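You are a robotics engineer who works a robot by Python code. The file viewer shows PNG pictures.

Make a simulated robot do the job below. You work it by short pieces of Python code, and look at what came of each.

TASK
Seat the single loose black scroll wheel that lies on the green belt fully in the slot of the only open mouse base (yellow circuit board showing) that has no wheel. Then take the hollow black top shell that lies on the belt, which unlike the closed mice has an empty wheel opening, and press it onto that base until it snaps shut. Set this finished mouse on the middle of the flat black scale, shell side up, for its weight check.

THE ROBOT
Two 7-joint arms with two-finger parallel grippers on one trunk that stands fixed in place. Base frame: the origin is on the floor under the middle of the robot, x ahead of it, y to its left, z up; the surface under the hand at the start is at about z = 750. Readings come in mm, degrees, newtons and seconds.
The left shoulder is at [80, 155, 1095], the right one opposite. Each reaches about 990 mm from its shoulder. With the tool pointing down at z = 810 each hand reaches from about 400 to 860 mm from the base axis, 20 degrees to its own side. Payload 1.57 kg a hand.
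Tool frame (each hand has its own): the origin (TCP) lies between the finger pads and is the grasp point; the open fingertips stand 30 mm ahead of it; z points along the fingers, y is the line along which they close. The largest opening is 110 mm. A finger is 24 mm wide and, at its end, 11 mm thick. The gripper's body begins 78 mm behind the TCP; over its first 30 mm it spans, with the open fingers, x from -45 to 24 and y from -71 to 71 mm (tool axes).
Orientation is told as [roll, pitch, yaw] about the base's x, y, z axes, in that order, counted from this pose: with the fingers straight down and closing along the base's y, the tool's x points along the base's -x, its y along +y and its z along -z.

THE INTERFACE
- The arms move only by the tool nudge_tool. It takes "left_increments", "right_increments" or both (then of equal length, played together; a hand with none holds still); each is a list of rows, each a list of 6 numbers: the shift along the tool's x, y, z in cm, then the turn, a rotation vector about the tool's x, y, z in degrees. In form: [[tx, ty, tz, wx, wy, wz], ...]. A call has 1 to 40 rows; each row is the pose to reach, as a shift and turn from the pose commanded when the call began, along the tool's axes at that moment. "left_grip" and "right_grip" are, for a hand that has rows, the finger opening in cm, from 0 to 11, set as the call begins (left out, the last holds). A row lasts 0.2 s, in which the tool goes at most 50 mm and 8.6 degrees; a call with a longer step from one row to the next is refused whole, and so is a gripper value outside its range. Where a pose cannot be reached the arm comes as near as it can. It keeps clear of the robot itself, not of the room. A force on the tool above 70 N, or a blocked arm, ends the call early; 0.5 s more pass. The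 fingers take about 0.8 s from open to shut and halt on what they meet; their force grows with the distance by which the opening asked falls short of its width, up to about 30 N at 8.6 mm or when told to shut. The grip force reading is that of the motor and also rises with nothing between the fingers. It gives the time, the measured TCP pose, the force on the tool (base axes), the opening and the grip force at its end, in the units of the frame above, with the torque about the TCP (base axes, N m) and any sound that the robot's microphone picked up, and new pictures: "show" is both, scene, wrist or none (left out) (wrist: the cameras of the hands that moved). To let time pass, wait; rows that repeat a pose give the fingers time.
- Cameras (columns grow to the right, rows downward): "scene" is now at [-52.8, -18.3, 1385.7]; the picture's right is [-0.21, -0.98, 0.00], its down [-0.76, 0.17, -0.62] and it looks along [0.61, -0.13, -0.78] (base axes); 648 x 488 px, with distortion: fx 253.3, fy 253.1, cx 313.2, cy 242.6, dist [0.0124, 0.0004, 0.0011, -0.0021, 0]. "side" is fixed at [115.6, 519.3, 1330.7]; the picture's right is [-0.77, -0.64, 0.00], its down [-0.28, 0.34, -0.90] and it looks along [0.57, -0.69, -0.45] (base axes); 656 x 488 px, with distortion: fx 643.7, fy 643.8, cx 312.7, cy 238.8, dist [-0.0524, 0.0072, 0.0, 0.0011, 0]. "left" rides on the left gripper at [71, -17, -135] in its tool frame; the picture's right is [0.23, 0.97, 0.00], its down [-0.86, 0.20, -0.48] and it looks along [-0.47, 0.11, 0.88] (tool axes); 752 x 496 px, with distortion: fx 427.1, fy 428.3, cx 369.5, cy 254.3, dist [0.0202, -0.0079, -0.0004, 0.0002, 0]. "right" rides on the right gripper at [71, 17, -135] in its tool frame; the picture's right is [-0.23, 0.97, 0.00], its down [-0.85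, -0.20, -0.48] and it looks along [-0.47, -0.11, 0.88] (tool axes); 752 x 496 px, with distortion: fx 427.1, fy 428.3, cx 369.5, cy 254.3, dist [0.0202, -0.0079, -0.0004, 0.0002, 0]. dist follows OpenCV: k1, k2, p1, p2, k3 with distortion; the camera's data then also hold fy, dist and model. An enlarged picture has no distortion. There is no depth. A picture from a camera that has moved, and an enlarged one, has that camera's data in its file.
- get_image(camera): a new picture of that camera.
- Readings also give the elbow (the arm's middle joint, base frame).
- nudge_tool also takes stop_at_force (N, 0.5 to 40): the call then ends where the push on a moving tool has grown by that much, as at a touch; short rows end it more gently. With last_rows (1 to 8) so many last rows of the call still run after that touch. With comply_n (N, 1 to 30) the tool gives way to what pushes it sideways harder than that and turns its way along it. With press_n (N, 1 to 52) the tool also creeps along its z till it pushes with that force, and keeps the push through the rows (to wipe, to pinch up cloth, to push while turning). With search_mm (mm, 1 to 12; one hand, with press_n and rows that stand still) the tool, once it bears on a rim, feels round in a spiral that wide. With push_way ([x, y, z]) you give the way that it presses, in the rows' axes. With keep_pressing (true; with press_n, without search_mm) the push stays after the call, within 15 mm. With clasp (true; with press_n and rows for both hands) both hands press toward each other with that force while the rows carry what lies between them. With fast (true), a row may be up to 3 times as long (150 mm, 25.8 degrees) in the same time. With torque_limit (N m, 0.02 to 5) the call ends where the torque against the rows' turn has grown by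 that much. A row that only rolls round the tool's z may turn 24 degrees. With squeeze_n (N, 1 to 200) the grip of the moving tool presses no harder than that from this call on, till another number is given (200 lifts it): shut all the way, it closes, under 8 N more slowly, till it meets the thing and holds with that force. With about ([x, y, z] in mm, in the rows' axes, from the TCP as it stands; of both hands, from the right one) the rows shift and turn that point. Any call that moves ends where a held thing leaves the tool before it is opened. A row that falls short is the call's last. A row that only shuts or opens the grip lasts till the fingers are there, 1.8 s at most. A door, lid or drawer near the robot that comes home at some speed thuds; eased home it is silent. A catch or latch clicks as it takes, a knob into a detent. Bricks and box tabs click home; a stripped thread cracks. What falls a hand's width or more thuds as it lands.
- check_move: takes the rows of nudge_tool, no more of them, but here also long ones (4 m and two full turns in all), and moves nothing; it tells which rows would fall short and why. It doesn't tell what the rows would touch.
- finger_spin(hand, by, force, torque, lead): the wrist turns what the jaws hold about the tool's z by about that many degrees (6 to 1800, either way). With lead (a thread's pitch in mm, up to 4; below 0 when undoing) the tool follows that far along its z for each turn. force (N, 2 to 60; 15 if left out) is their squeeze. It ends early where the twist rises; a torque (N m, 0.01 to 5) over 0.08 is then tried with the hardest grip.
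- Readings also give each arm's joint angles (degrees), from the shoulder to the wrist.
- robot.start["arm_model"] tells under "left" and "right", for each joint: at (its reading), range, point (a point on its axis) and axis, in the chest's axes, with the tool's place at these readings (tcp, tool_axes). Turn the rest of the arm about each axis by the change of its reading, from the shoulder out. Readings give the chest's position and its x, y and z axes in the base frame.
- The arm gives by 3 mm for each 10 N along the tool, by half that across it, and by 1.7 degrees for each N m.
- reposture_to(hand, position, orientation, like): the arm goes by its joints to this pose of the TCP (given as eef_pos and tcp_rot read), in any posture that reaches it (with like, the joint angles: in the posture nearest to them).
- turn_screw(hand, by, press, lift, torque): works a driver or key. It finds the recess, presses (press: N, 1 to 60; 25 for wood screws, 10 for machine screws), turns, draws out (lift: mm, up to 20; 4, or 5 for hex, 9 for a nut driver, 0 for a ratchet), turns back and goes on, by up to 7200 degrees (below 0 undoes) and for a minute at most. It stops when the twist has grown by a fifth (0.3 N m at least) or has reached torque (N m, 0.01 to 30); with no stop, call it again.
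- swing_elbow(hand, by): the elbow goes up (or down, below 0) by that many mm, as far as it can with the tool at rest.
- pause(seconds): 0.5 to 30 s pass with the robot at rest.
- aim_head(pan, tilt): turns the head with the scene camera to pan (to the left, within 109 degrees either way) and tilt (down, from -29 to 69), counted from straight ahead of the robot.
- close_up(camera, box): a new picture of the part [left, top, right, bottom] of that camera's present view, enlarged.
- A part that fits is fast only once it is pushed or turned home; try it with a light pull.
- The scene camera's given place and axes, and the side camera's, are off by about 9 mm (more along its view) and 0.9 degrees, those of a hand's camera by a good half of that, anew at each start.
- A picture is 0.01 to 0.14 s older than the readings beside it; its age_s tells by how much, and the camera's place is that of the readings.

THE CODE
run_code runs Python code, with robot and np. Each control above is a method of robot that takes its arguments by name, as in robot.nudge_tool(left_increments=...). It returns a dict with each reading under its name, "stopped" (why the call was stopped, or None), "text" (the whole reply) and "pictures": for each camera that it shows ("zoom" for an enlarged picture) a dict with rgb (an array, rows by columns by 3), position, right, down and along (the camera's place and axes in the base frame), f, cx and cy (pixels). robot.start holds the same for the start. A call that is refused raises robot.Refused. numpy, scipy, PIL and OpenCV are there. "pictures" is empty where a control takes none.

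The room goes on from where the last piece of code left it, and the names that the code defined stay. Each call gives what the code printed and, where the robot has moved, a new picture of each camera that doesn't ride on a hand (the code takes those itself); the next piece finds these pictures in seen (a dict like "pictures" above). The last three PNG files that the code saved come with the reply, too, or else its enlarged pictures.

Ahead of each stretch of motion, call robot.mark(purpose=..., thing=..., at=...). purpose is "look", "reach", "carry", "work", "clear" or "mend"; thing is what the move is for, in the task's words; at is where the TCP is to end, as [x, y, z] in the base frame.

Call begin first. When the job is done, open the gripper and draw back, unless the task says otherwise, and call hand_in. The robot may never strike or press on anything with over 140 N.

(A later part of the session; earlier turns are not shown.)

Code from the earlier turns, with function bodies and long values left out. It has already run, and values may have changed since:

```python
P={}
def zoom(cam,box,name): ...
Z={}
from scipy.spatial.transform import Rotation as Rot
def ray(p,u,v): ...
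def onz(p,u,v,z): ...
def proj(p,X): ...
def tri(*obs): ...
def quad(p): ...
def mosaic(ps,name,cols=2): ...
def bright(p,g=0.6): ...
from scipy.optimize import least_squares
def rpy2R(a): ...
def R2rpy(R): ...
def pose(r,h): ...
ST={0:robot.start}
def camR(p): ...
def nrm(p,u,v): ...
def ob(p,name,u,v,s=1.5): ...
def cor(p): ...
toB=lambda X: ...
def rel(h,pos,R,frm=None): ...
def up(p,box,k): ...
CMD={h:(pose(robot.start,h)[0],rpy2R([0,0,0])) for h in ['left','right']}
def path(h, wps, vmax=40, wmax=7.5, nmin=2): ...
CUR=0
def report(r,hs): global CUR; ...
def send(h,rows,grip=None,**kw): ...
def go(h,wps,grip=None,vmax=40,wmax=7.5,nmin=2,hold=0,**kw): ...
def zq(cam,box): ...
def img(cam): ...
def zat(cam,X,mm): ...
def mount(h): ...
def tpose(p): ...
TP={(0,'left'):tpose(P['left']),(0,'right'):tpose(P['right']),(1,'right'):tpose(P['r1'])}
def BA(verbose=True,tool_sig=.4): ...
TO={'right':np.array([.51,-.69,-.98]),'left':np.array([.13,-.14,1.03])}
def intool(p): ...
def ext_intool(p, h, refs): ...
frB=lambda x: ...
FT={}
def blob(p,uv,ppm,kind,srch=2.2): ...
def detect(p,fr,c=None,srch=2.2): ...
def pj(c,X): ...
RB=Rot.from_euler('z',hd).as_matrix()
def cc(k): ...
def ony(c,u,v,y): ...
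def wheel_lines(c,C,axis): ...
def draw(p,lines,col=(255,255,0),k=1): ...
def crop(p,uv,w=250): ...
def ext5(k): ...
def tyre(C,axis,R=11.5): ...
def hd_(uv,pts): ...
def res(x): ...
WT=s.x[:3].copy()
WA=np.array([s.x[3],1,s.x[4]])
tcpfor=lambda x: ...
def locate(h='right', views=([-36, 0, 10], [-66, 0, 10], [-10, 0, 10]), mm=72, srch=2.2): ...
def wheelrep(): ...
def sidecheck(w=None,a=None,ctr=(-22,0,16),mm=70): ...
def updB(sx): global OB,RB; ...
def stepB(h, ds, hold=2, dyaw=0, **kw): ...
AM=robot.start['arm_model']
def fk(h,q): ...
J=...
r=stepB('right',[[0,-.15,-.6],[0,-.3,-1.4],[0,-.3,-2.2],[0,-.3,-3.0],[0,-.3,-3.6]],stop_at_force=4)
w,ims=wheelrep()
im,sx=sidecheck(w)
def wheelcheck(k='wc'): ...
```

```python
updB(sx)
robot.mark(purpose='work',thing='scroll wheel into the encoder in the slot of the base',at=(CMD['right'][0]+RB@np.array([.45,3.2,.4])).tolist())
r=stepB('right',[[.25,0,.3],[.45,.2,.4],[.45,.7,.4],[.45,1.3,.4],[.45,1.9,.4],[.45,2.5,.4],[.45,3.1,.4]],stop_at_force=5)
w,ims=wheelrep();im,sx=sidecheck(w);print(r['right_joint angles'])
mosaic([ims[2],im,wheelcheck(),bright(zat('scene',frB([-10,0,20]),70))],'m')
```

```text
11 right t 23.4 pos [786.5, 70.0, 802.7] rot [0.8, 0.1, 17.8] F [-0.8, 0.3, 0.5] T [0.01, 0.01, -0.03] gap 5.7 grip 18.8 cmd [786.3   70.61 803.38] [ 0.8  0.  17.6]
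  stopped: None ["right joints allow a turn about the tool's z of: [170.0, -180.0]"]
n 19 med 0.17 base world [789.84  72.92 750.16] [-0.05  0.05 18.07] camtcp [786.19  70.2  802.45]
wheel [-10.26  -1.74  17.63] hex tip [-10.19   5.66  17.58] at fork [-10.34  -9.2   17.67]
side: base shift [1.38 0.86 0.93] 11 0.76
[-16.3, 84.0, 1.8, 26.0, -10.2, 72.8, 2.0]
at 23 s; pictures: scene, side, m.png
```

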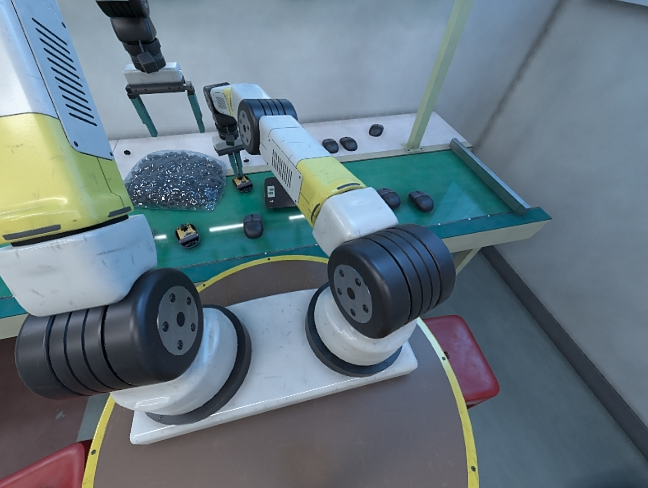

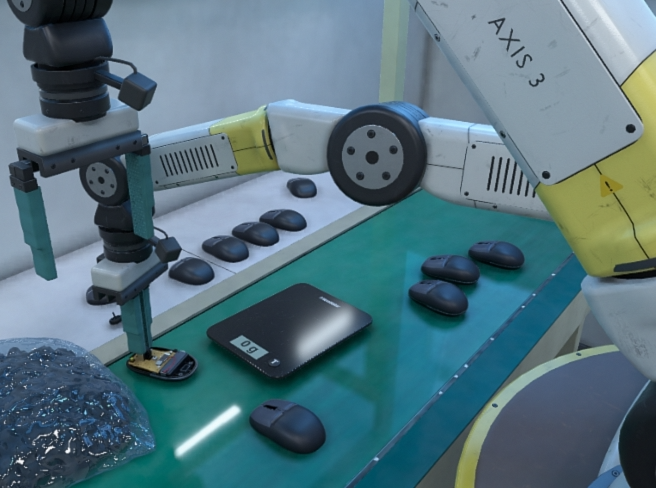

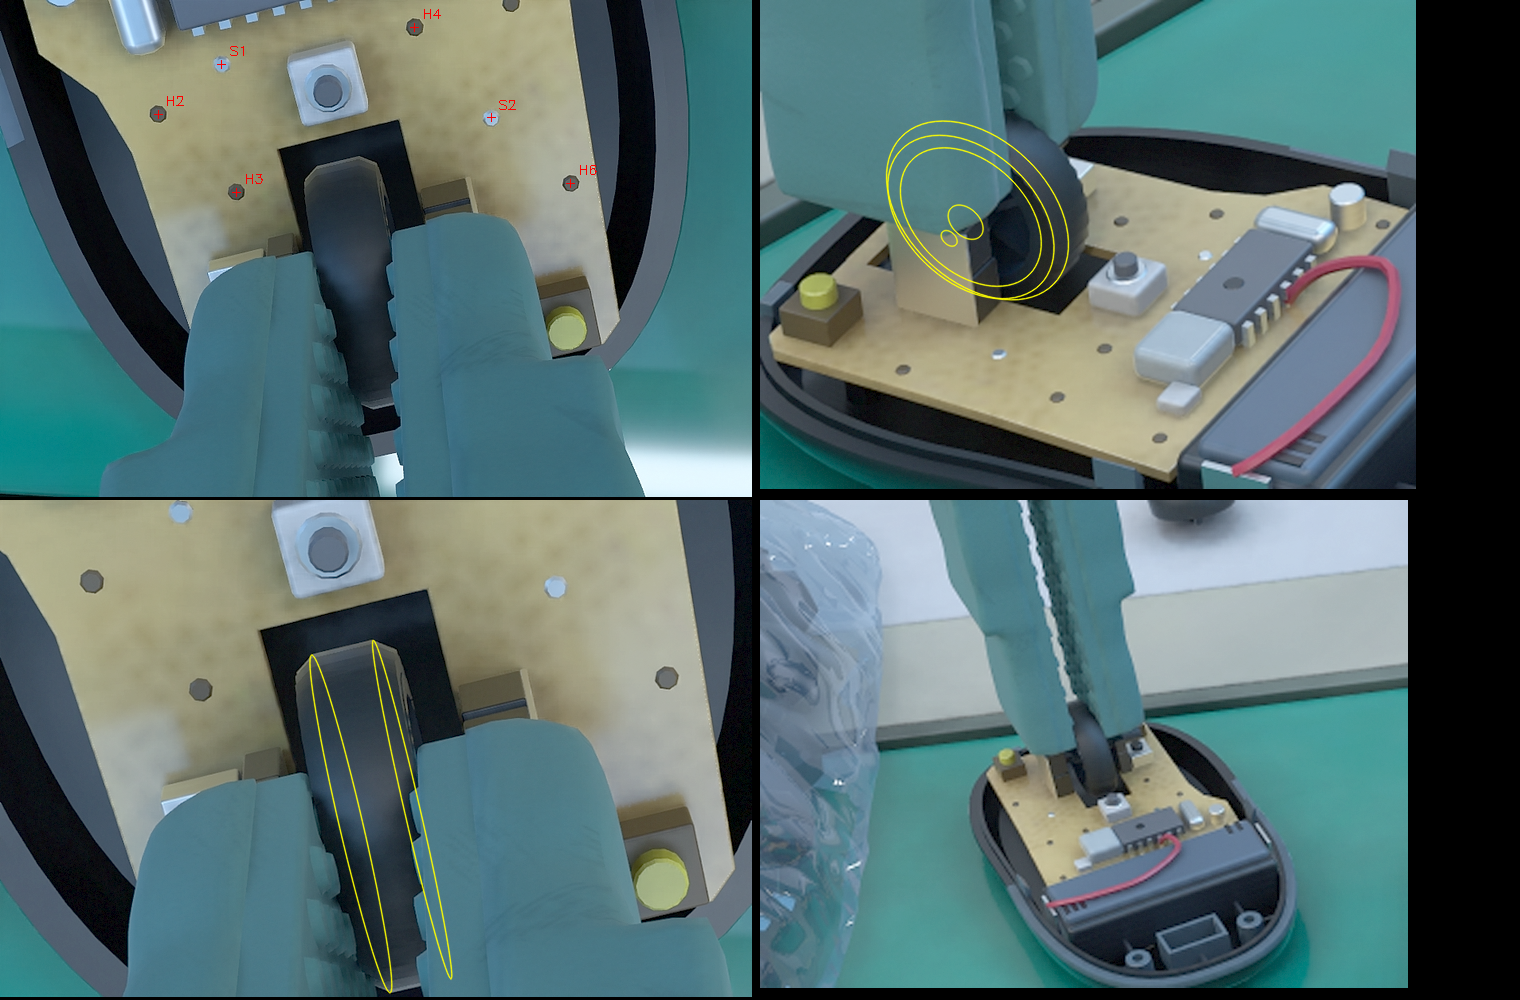

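```python
updB(sx)
r=stepB('right',[[0,.5,0],[-.05,1.1,0],[-.1,1.7,0],[-.15,2.3,0]],stop_at_force=5)
w,ims=wheelrep();im,sx=sidecheck(w);print(r['right_joint angles'])
mosaic([ims[2],im,wheelcheck(),bright(zat('scene',frB([-10,0,20]),70))],'m')
```

```text
12 right t 24.9 pos [784.8, 73.3, 803.7] rot [0.8, 0.1, 17.8] F [0.2, 0.2, 0.6] T [0.04, -0.02, 0.02] gap 5.7 grip 18.3 cmd [785.44  72.75 803.38] [ 0.8  0.  17.6]
  stopped: None ["right joints allow a turn about the tool's z of: [170.0, -180.0]"]
n 8 med 0.14 base world [786.7   74.52 752.1 ] [-0.    0.   20.22] camtcp [782.99  70.79 805.27]
wheel [-10.7   -2.25  18.5 ] hex tip [-10.36   5.15  18.46] at fork [-11.02  -9.19  18.55]
side: base shift [-1.13  3.6   1.99] 10 1.17
[-16.5, 83.1, 1.7, 27.9, -10.2, 71.9, 2.4]
at 25 s; pictures: scene, side, m.png
```

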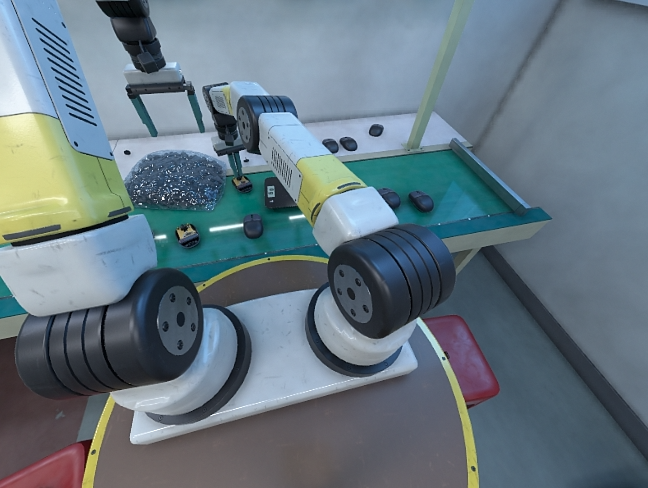

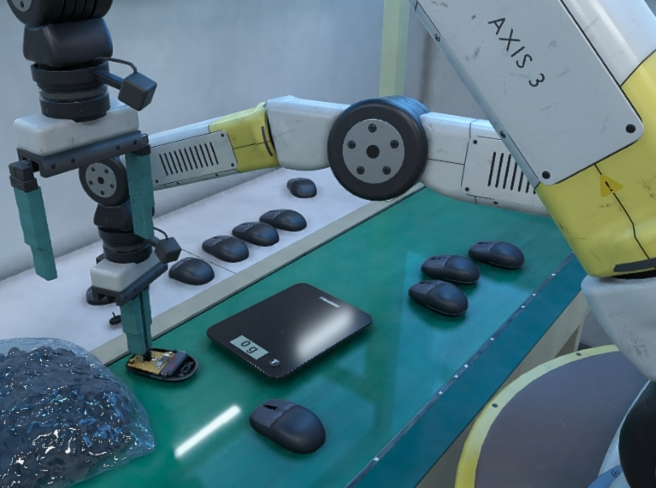

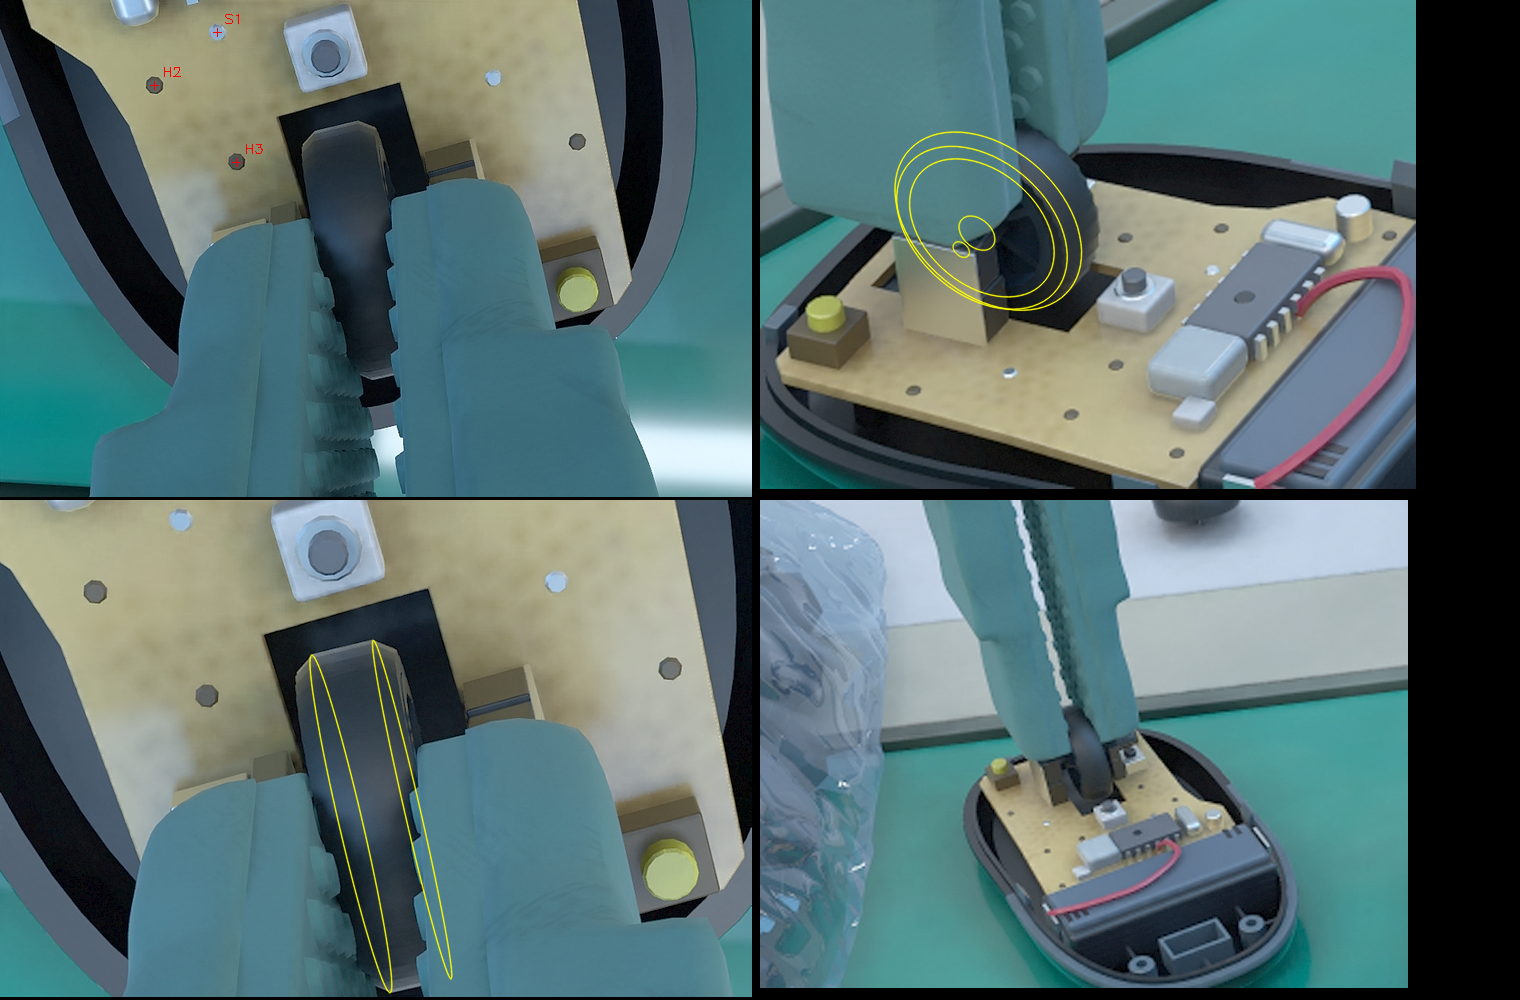

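```python
updB(sx)
w,ims=wheelrep()
def stepW(ds,hold=2,**kw):
    # ds rows: [dx,dy,dz,droll,dyaw] of the wheel centre, in the mouse base's axes
    p0,Rr=CMD['right'];c0=p0+Rr@WT;rows=[]
    for d in ds:
        Rn=Rot.from_rotvec(RB@np.array([d[3],0,d[4]]),degrees=True).as_matrix()@Rr
        rows.append(rel('right',c0+RB@np.array(d[:3],float)-Rn@WT,Rn))
    return send('right',rows+[rows[-1]]*hold,**kw)
r=stepW([[0,-.1,-.4,.15,.9],[0,-.1,-.8,.3,1.8],[0,0,-1.2,.4,2.6]],hold=1,stop_at_force=6)
w,ims=wheelrep();im,sx=sidecheck(w);print(r['right_joint angles'])
mosaic([im,wheelcheck()],'m')
```

```text
n 19 med 0.23 base world [786.74  74.48 752.01] [-0.06  0.04 20.15] camtcp [782.99  70.79 805.27]
wheel [-10.73  -2.23  18.59] hex tip [-10.4    5.17  18.55] at fork [-11.04  -9.19  18.62]
13 right t 26.0 pos [784.0, 72.8, 802.1] rot [1.2, 0.1, 19.9] F [0.4, 0.4, 2.9] T [0.02, -0.04, 0.01] gap 5.7 grip 19.0 cmd [785.47  72.76 802.18] [ 1.2   0.01 20.2 ]
  stopped: None ["right joints allow a turn about the tool's z of: [180.0, -180.0]"]
n 19 med 0.19 base world [787.13  75.23 752.4 ] [-0.02  0.04 19.94] camtcp [783.17  71.54 804.68]
wheel [-10.87  -2.22  17.6 ] hex tip [-10.85   5.19  17.6 ] at fork [-10.9  -9.2  17.6]
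side: base shift [-0.55 -0.04 -0.17] 11 0.54
[-16.3, 82.9, 2.2, 28.5, -10.3, 71.4, 0.1]
at 26 s; pictures: scene, side, m.png
```

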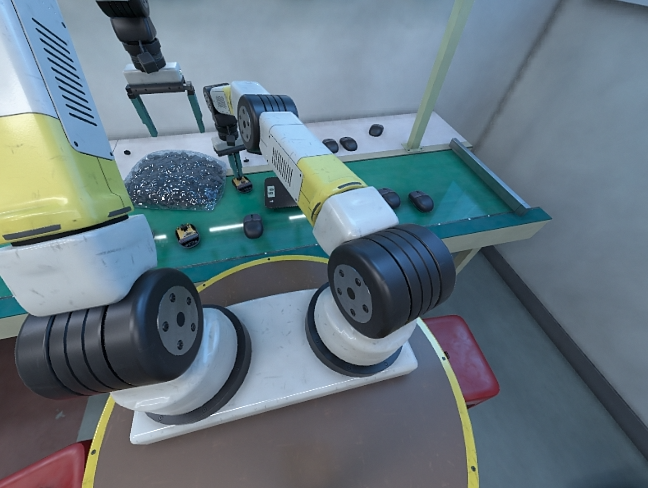

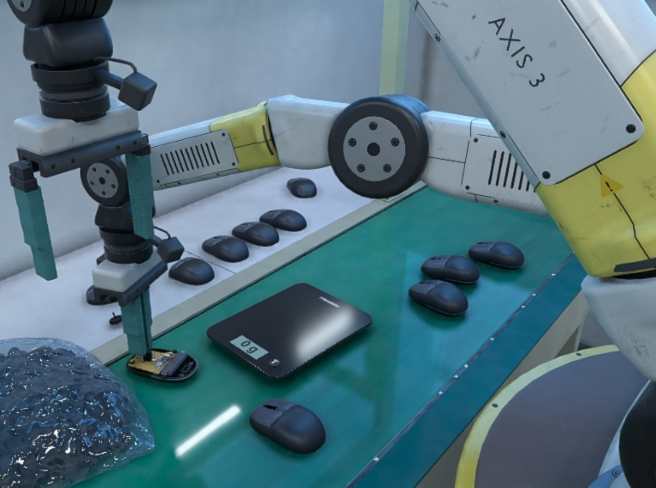

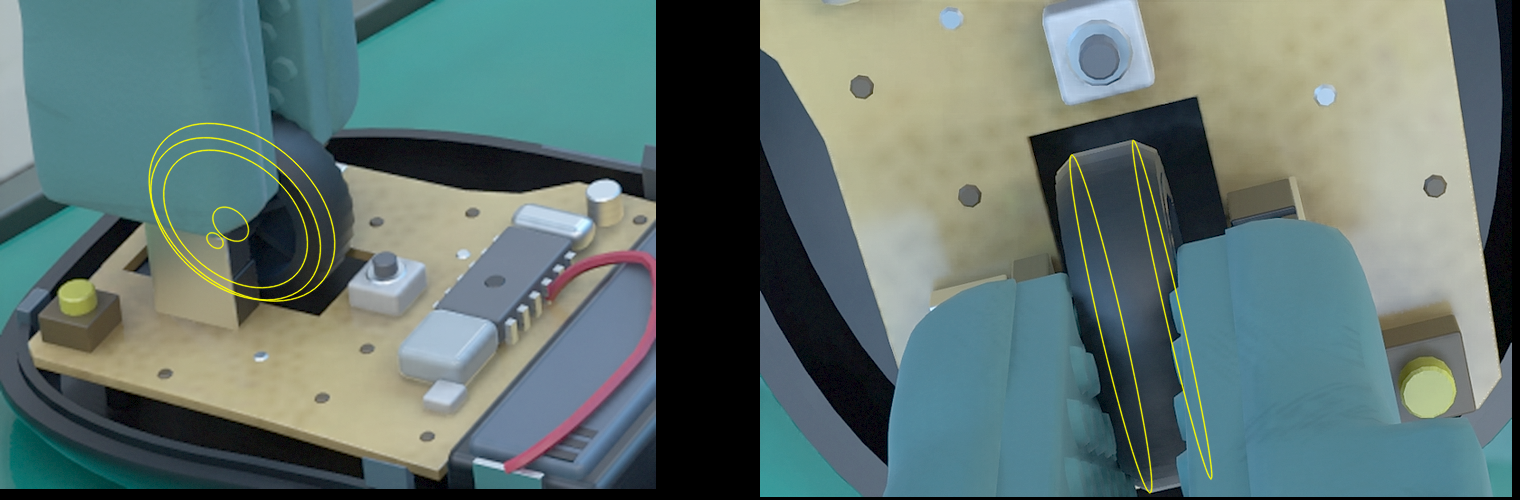

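```python
updB(sx)
r=stepW([[.1,.5,.1,0,0],[.2,1.1,.2,0,0],[.2,1.7,.2,0,0],[.2,2.3,.2,0,0],[.2,2.8,.2,0,0]],hold=1,stop_at_force=7)
im,sx=sidecheck();updB(sx);w,ims=wheelrep();im,sx=sidecheck(w);print(r['right_joint angles'])
mosaic([im,wheelcheck()],'m')
```

```text
14 right t 27.4 pos [783.1, 74.8, 802.7] rot [1.1, 0.2, 19.9] F [-0.5, -2.8, 1.6] T [-0.12, 0.02, 0.04] gap 5.7 grip 19.0 cmd [784.7   75.45 802.38] [ 1.2   0.01 20.2 ]
  stopped: None ["right joints allow a turn about the tool's z of: [180.0, -180.0]"]
side: base shift [ 0.36  1.37 -0.13] 11 1.41
n 19 med 0.18 base world [788.23  76.55 751.63] [-0.03  0.05 19.89] camtcp [784.6   73.8  803.88]
wheel [-10.35  -1.51  17.58] hex tip [-10.35   5.89  17.57] at fork [-10.36  -9.2   17.59]
side: base shift [-0.    0.14  0.05] 11 1.13
[-16.6, 83.6, 2.1, 27.0, -10.4, 72.3, 0.3]
at 27 s; pictures: scene, side, m.png
```

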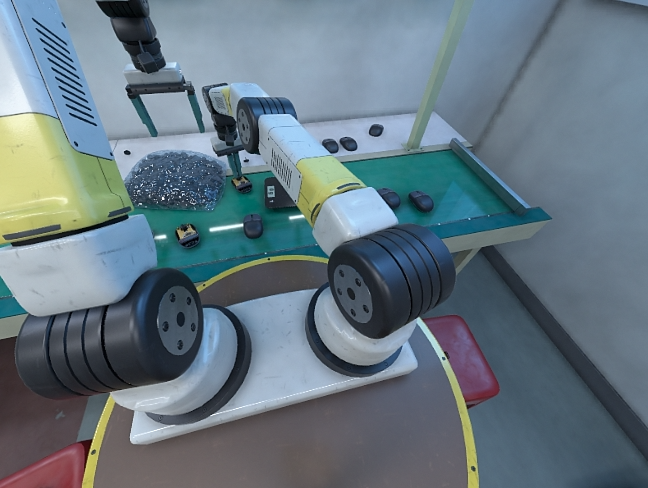

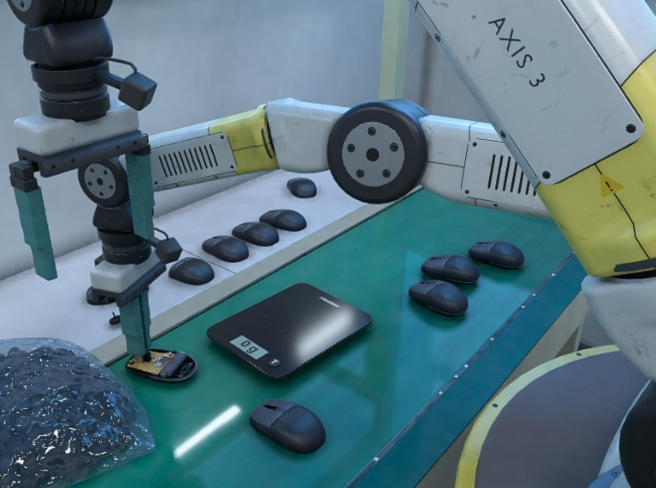

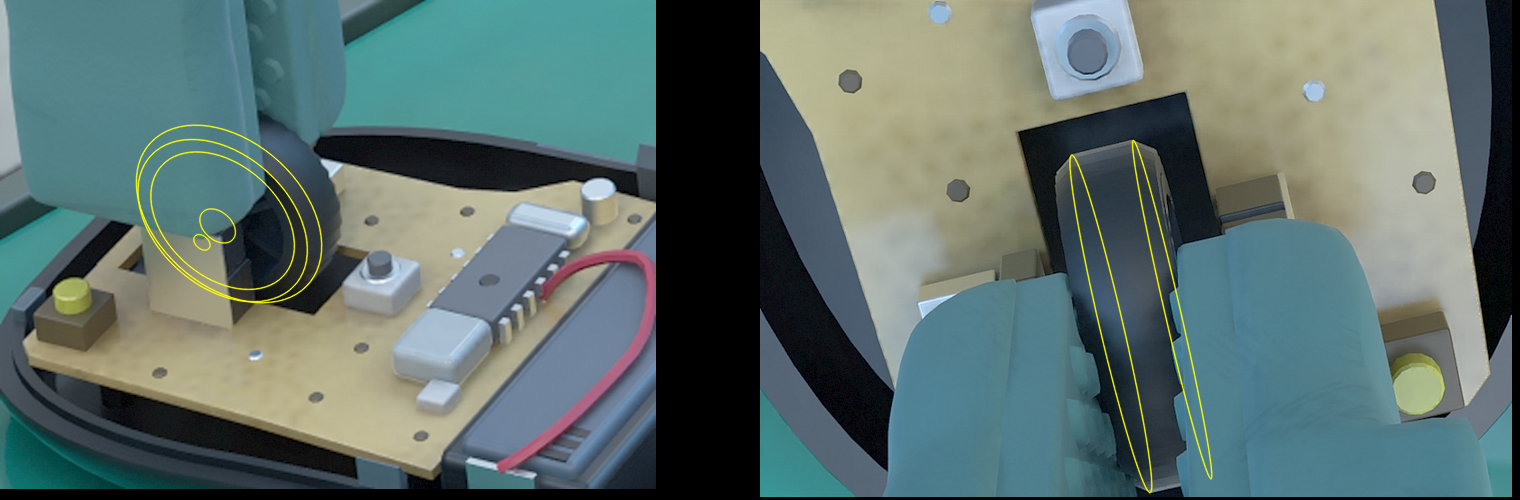

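```python
c=cor(Z['lb2']);pts=dict(H1=(125,46),H2=(192,175),H3=(245,229),H4=(401,68),H5=(477.5,34),H6=(513,175),S1=(247,126),S2=(453,132),LR=(259,399),LL=(518,292))
f=lambda x,X:x[:3]+Rot.from_euler('z',x[3],degrees=True).as_matrix()@X
s=least_squares(lambda x:np.ravel([pj(c,f(x,FT[n][0]))[0]-uv for n,uv in pts.items()]),np.r_[onz(c,390,345,766)[:2],751.7,30]);print(s.x,np.abs(s.fun).max())
ax_=f(s.x,np.array([0,1.,0]))-f(s.x,np.zeros(3))
mosaic([draw(Z['lb4'],wheel_lines(cor(Z['lb4']),f(s.x,np.array([-10.55,y,17.7])),ax_)) for y in (0,-1.5)],'m')
```

```text
[598.33 412.13 751.81  37.42] 1.056075698185623
at 27 s; pictures: m.png
```

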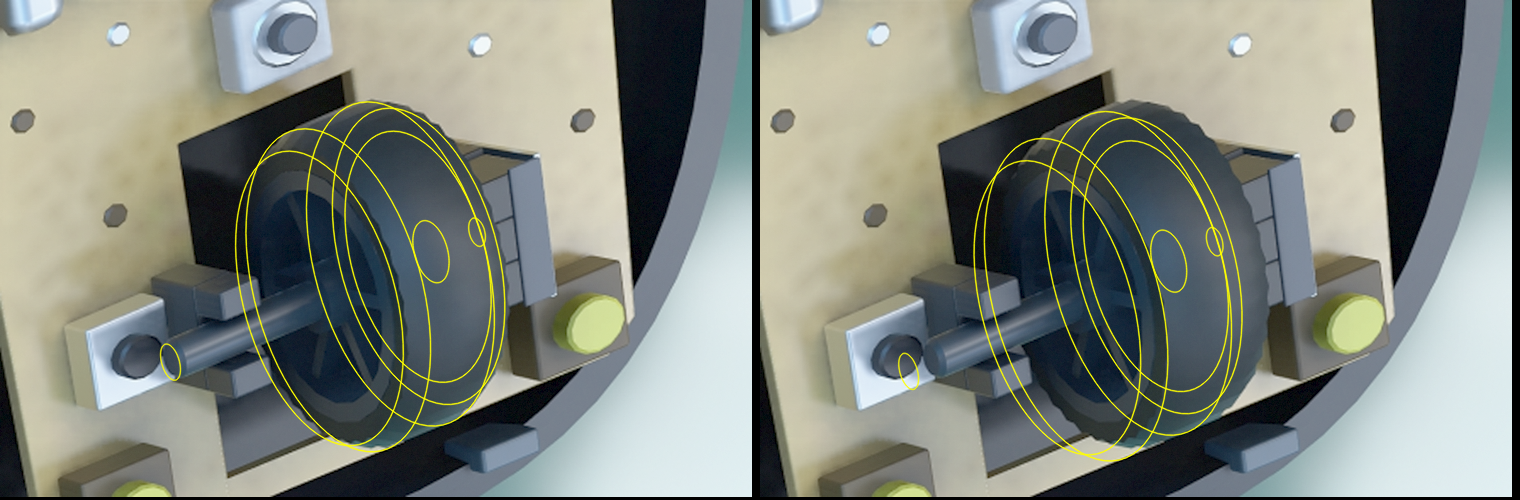

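```python
r=stepW([[-.1,0,-.7,0,0],[-.2,0,-1.4,0,0],[-.2,.1,-2.0,0,0],[-.2,.7,-2.1,0,0],[-.2,1.3,-2.1,0,0],[-.2,1.9,-2.1,0,0],[-.2,2.5,-2.1,0,0],[-.2,2.9,-2.1,0,0]],hold=3,grip=0,squeeze_n=28)
im,sx=sidecheck();updB(sx);w,ims=wheelrep();im,sx=sidecheck(w);print(r['right_joint angles'])
mosaic([im,wheelcheck()],'m')
```

```text
15 right t 29.7 pos [781.3, 75.5, 802.5] rot [0.7, 0.1, 20.1] F [1.0, -4.5, 7.6] T [-0.19, 0.03, 0.04] gap 5.7 grip 30.0 cmd [783.52  78.11 800.28] [ 1.2   0.01 20.2 ]
  stopped: None ["right joints allow a turn about the tool's z of: [180.0, -180.0]"]
side: base shift [0.3  1.82 0.2 ] 11 0.74
n 19 med 0.21 base world [788.18  78.64 750.9 ] [-0.06  0.09 20.02] camtcp [784.28  76.14 803.13]
wheel [-10.46  -1.38  17.55] hex tip [-10.44   6.02  17.5 ] at fork [-10.47  -9.2   17.6 ]
side: base shift [ 0.12 -0.08  0.02] 11 0.74
[-16.9, 83.6, 2.0, 27.2, -10.5, 72.1, 0.5]
at 30 s; pictures: scene, side, m.png
```

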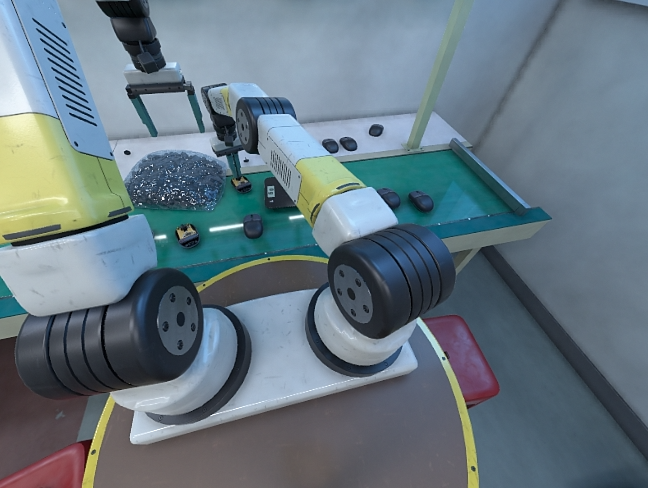

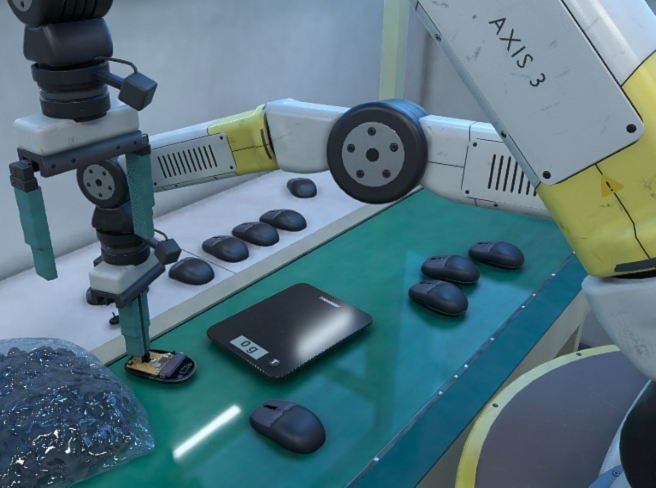

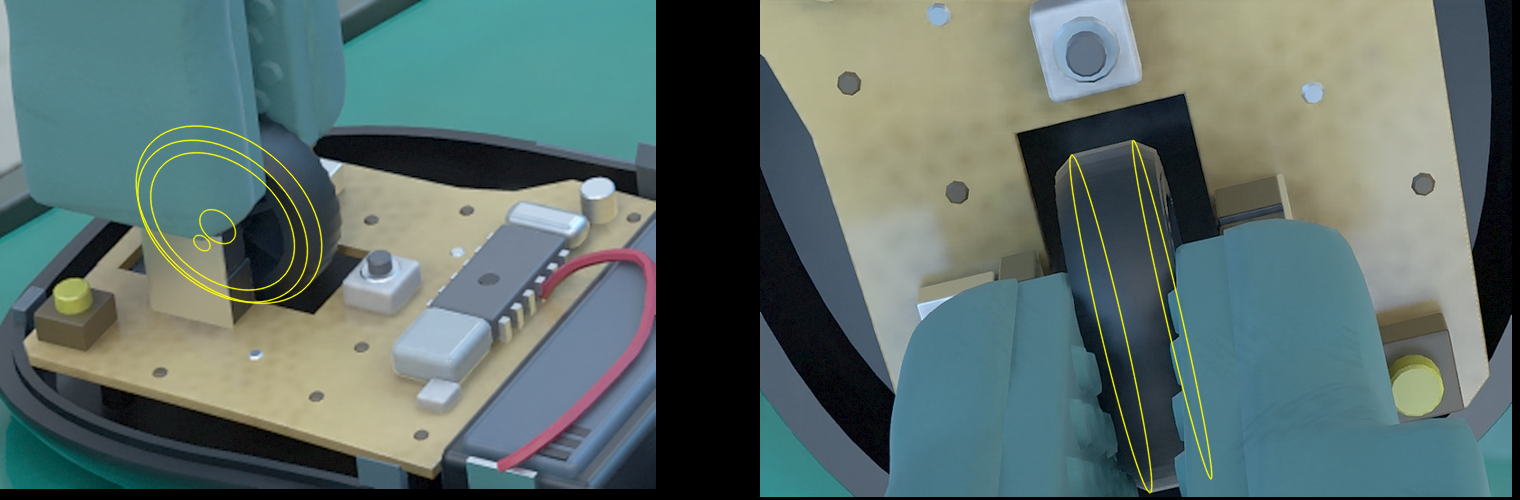

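```python
# battery top height
a=cc('m2');b=cc('m4');l=cc('m6')
OB5=np.array([788.84,73.01,751.71]);RB5=Rot.from_euler('z',17.985,degrees=True).as_matrix()
x,e=tri((a,187,305),(b,405,92),(l,158,302));print('battery mark',RB5.T@(x-OB5),e)
oriL=[0,-52,-27];RL=rpy2R(oriL)
contact=frB([-60,-10,(x-OB5)[2]]);TL=contact-RL@(np.array([11.5,0,30])+TO['left']);print(contact,TL)
offL=np.array([0,-.5,-2.5])
wpsL=[(TL+[-95,75,110],[0,-38,-18]),(TL+[-42,22,38],oriL),(TL+offL+[0,0,9],oriL)]
rows=path('left',wpsL,vmax=35);print(len(rows))
ck=robot.check_move(left_increments=[[float(x) for x in r_] for r_ in rows]);print(ck['text'])
def handpts(h,t,Rt,gap):
    s=1 if h=='right' else -1
    g=lambda xs,ys,zs:np.array(np.meshgrid(xs,ys,zs)).reshape(3,-1).T
    L=np.linspace
    P_=np.vstack([g([-12,12],[-gap/2-15,-gap/2,gap/2,gap/2+15],L(-78,30,12)),g(L(-45,24,8),L(-71,71,15),L(-125,-78,6)),g(L(-36,36,7),L(-36,36,7),L(-280,-125,14)),g(L(52,110,7),s*L(-8,46,6),L(-180,-120,7))])
    return t+P_@Rt.T
from scipy.spatial import cKDTree
tr=cKDTree(handpts('right',*CMD['right'],6));p0,Rr=CMD['left']
for i,r_ in enumerate(rows):
    t_=p0+Rr@np.array(r_[:3])*10;R_=Rr@Rot.from_rotvec(r_[3:],degrees=True).as_matrix();hp=handpts('left',t_,R_,110 if i<5 else 0)
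    print(t_,R2rpy(R_),'clear',tr.query(hp)[0].min().round(0),'low body',hp[96:,2].min().round(0))
c=cor(P['left'])
print('bag outline',[onz(c,u/2,v/2,760)[:2].round() .tolist() for u,v in [(750,112),(640,230),(590,350),(565,470),(550,570)]])
mosaic([img('left'),zq('scene',[110,120,290,255])],'m')
```

```text
battery mark [-55.54 -22.74  17.13] [0.29, 0.27, 0.49]
[733.82  49.31 768.84] [718.47  57.28 797.11]
13
every row is in reach
[ 662.69  181.51 1035.3 ] [ 0.   -2.25 -0.93] clear 36.0 low body 1112.0
[ 651.59  178.87 1021.9 ] [-0.   -6.65 -2.78] clear 30.0 low body 1097.0
[ 639.21  173.45 1001.76] [  0.   -12.95  -5.52] clear 27.0 low body 1072.0
[630.13 165.22 978.23] [  0.   -19.87  -8.68] clear 28.0 low body 1043.0
[625.46 155.36 954.66] [  0.   -26.34 -11.81] clear 31.0 low body 1013.0
[623.73 144.29 931.06] [  0.   -32.36 -14.9 ] clear 48.0 low body 974.0
[623.47 132.44 907.42] [ -0.   -37.93 -17.96] clear 46.0 low body 934.0
[632.1  116.94 883.09] [  0.   -43.88 -21.6 ] clear 47.0 low body 893.0
[652.46  97.76 858.66] [  0.   -49.41 -25.24] clear 48.0 low body 853.0
[675.48  80.   836.09] [  0.   -51.99 -27.  ] clear 25.0 low body 823.0
[695.43  67.73 819.04] [  0. -52. -27.] clear 15.0 low body 806.0
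[710.57  60.3  808.59] [  0. -52. -27.] clear 14.0 low body 796.0
[718.47  56.78 803.61] [  0. -52. -27.] clear 12.0 low body 791.0
bag outline [[626.0, 176.0], [686.0, 138.0], [749.0, 123.0], [818.0, 120.0], [883.0, 120.0]]
at 30 s; pictures: scene, side, m.png
```

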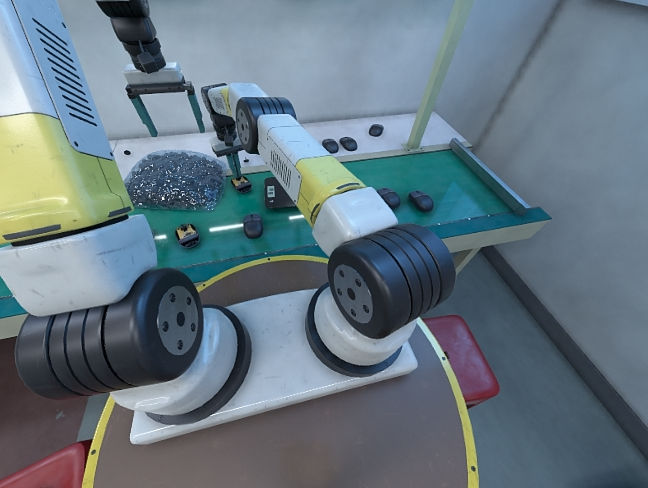

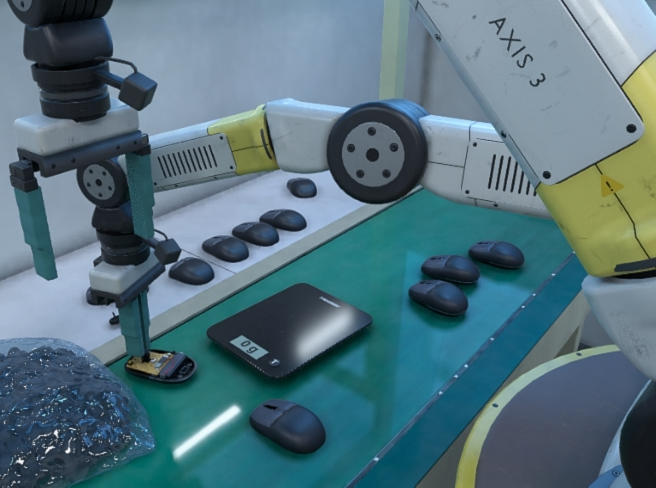

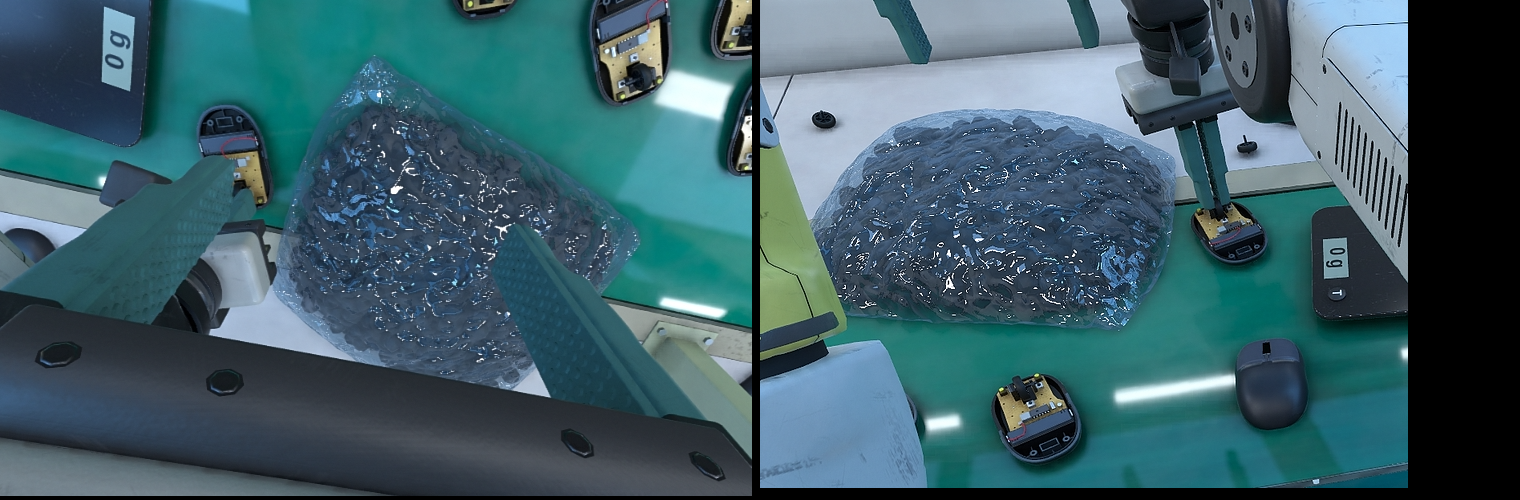

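```python
robot.mark(purpose='reach',thing='open mouse base, to hold it down while the wheel is pushed home',at=TL.tolist())
r=send('left',rows,grip=0)
print(r['right_ft_force'],r['right_eef_pos'],r['left_elbow'])
P['l16']=img('left');TP[CUR,'left']=tpose(P['l16']);print(TP[CUR,'left'][0]-TL)
mosaic([P['l16'],img('right'),bright(zat('side',frB([-40,0,16]),130)),bright(zat('left',frB([-10,0,18]),60))],'m')
```

```text
16 left t 33.3 pos [717.7, 58.4, 805.0] rot [0.2, -51.8, -27.1] F [-0.4, 1.2, 0.1] T [-0.04, 0.0, 0.04] gap 0.1 grip 23.5 cmd [718.47  56.78 803.61] [  0. -52. -27.]
  stopped: None ["left joints allow a turn about the tool's z of: [150.0, -320.0]"]
[0.3, -1.5, 6.7] [782.7, 77.7, 802.8] [421.3, 242.6, 1270.6]
[-0.44  1.8   9.57]
at 33 s; pictures: scene, side, m.png
```

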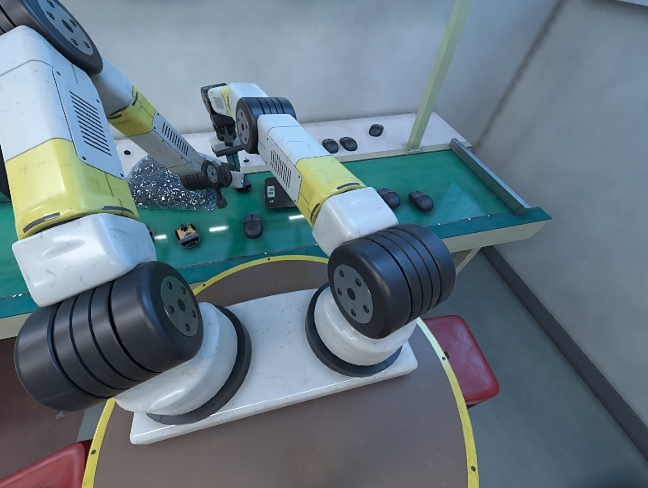

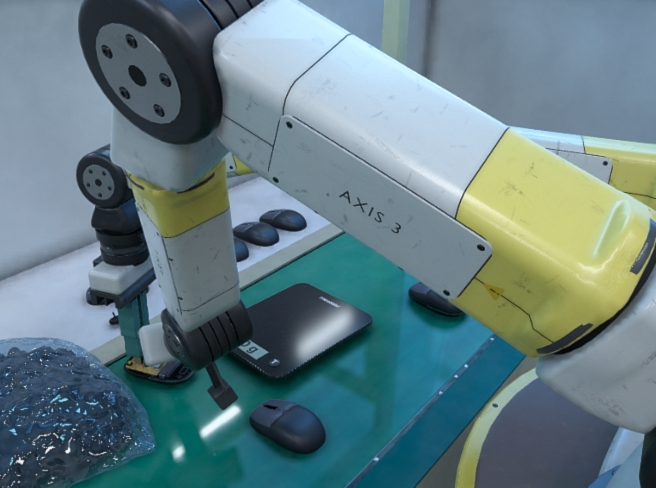

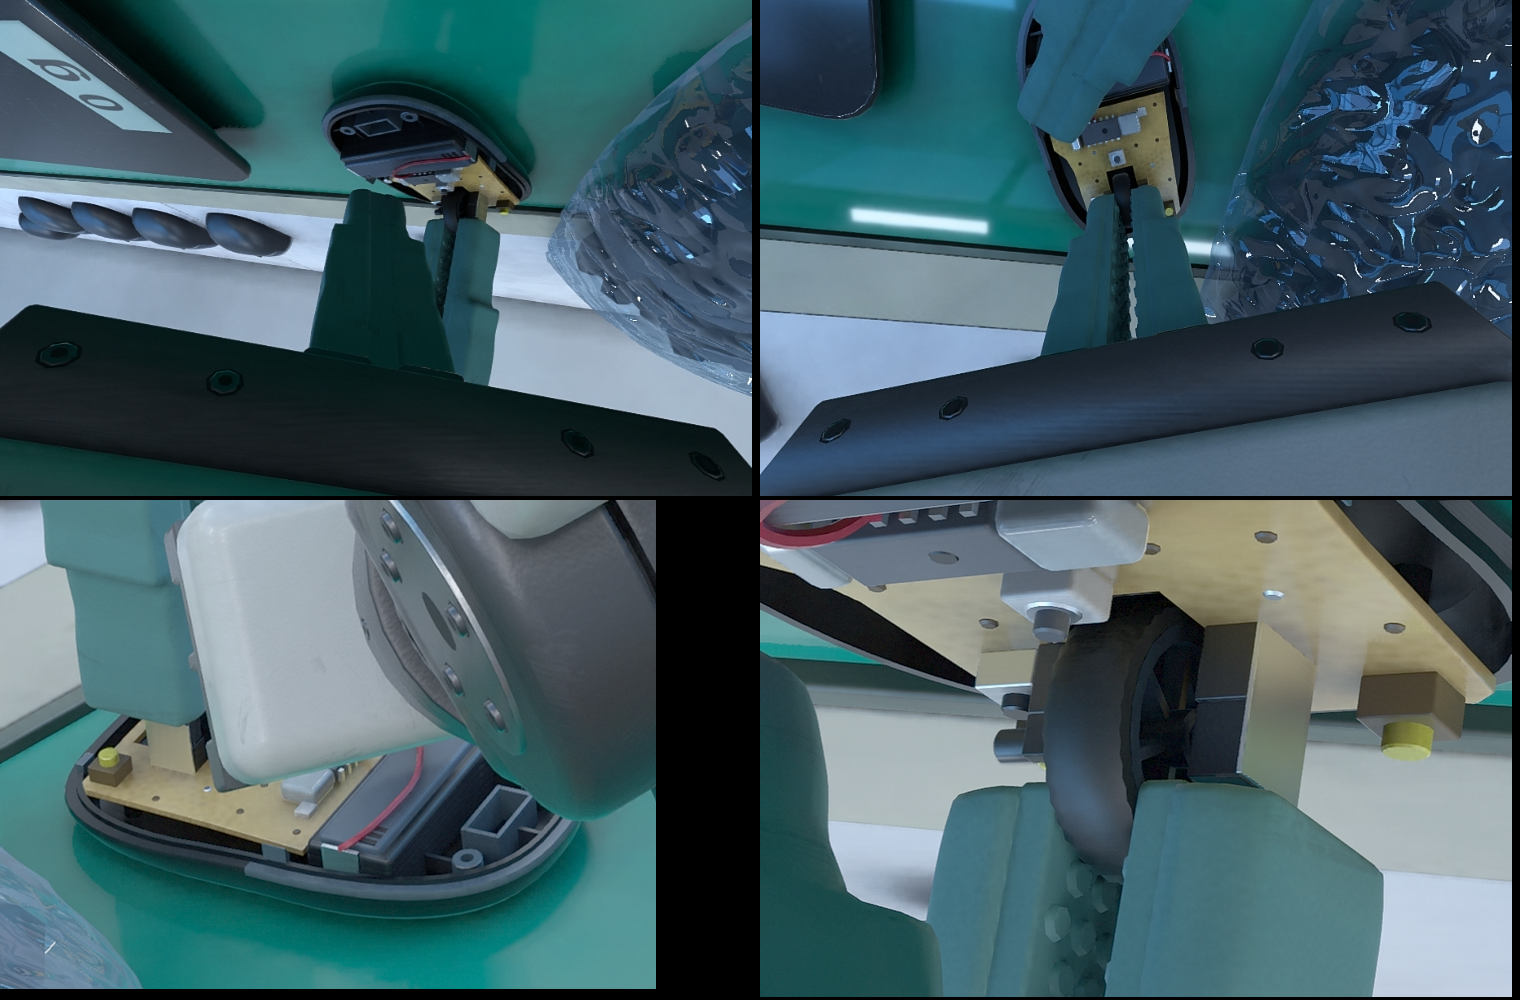

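```python
robot.mark(purpose='work',thing='hold the open mouse base down',at=TL.tolist())
p0,Rr=CMD['left'];fw=np.array([np.cos(np.radians(-27)),np.sin(np.radians(-27)),0])
rows=[rel('left',p0+[0,0,-d]+fw*f_,Rr) for d,f_ in [(3,0),(6,0),(8,0),(9.5,0),(11,.5),(12.5,1),(14,1.5),(14,1.5),(14,1.5)]]
r=send('left',rows,stop_at_force=35)
print(r['right_ft_force'],r['right_eef_pos'])
w,ims=wheelrep();mosaic([ims[0],wheelcheck(),bright(zat('left',frB([-45,0,16]),110)),bright(zat('left',frB([-10,0,18]),45),.45)],'m')
```

```text
17 left t 35.3 pos [718.1, 58.9, 796.1] rot [0.4, -52.3, -27.2] F [-3.7, 1.9, 12.2] T [-0.02, -0.09, 0.01] gap 0.1 grip 23.2 cmd [719.81  56.1  789.61] [  0. -52. -27.]
  stopped: None ["left joints allow a turn about the tool's z of: [140.0, -320.0]"]
[1.6, -1.2, 5.6] [782.6, 78.0, 802.7]
n 17 med 0.13 base world [787.84  80.04 751.65] [ 0.02  0.   20.53] camtcp [783.88  77.18 804.03]
wheel [-10.55  -1.46  17.7 ] hex tip [-10.47   5.94  17.67] at fork [-10.63  -9.2   17.74]
at 35 s; pictures: scene, side, m.png
```

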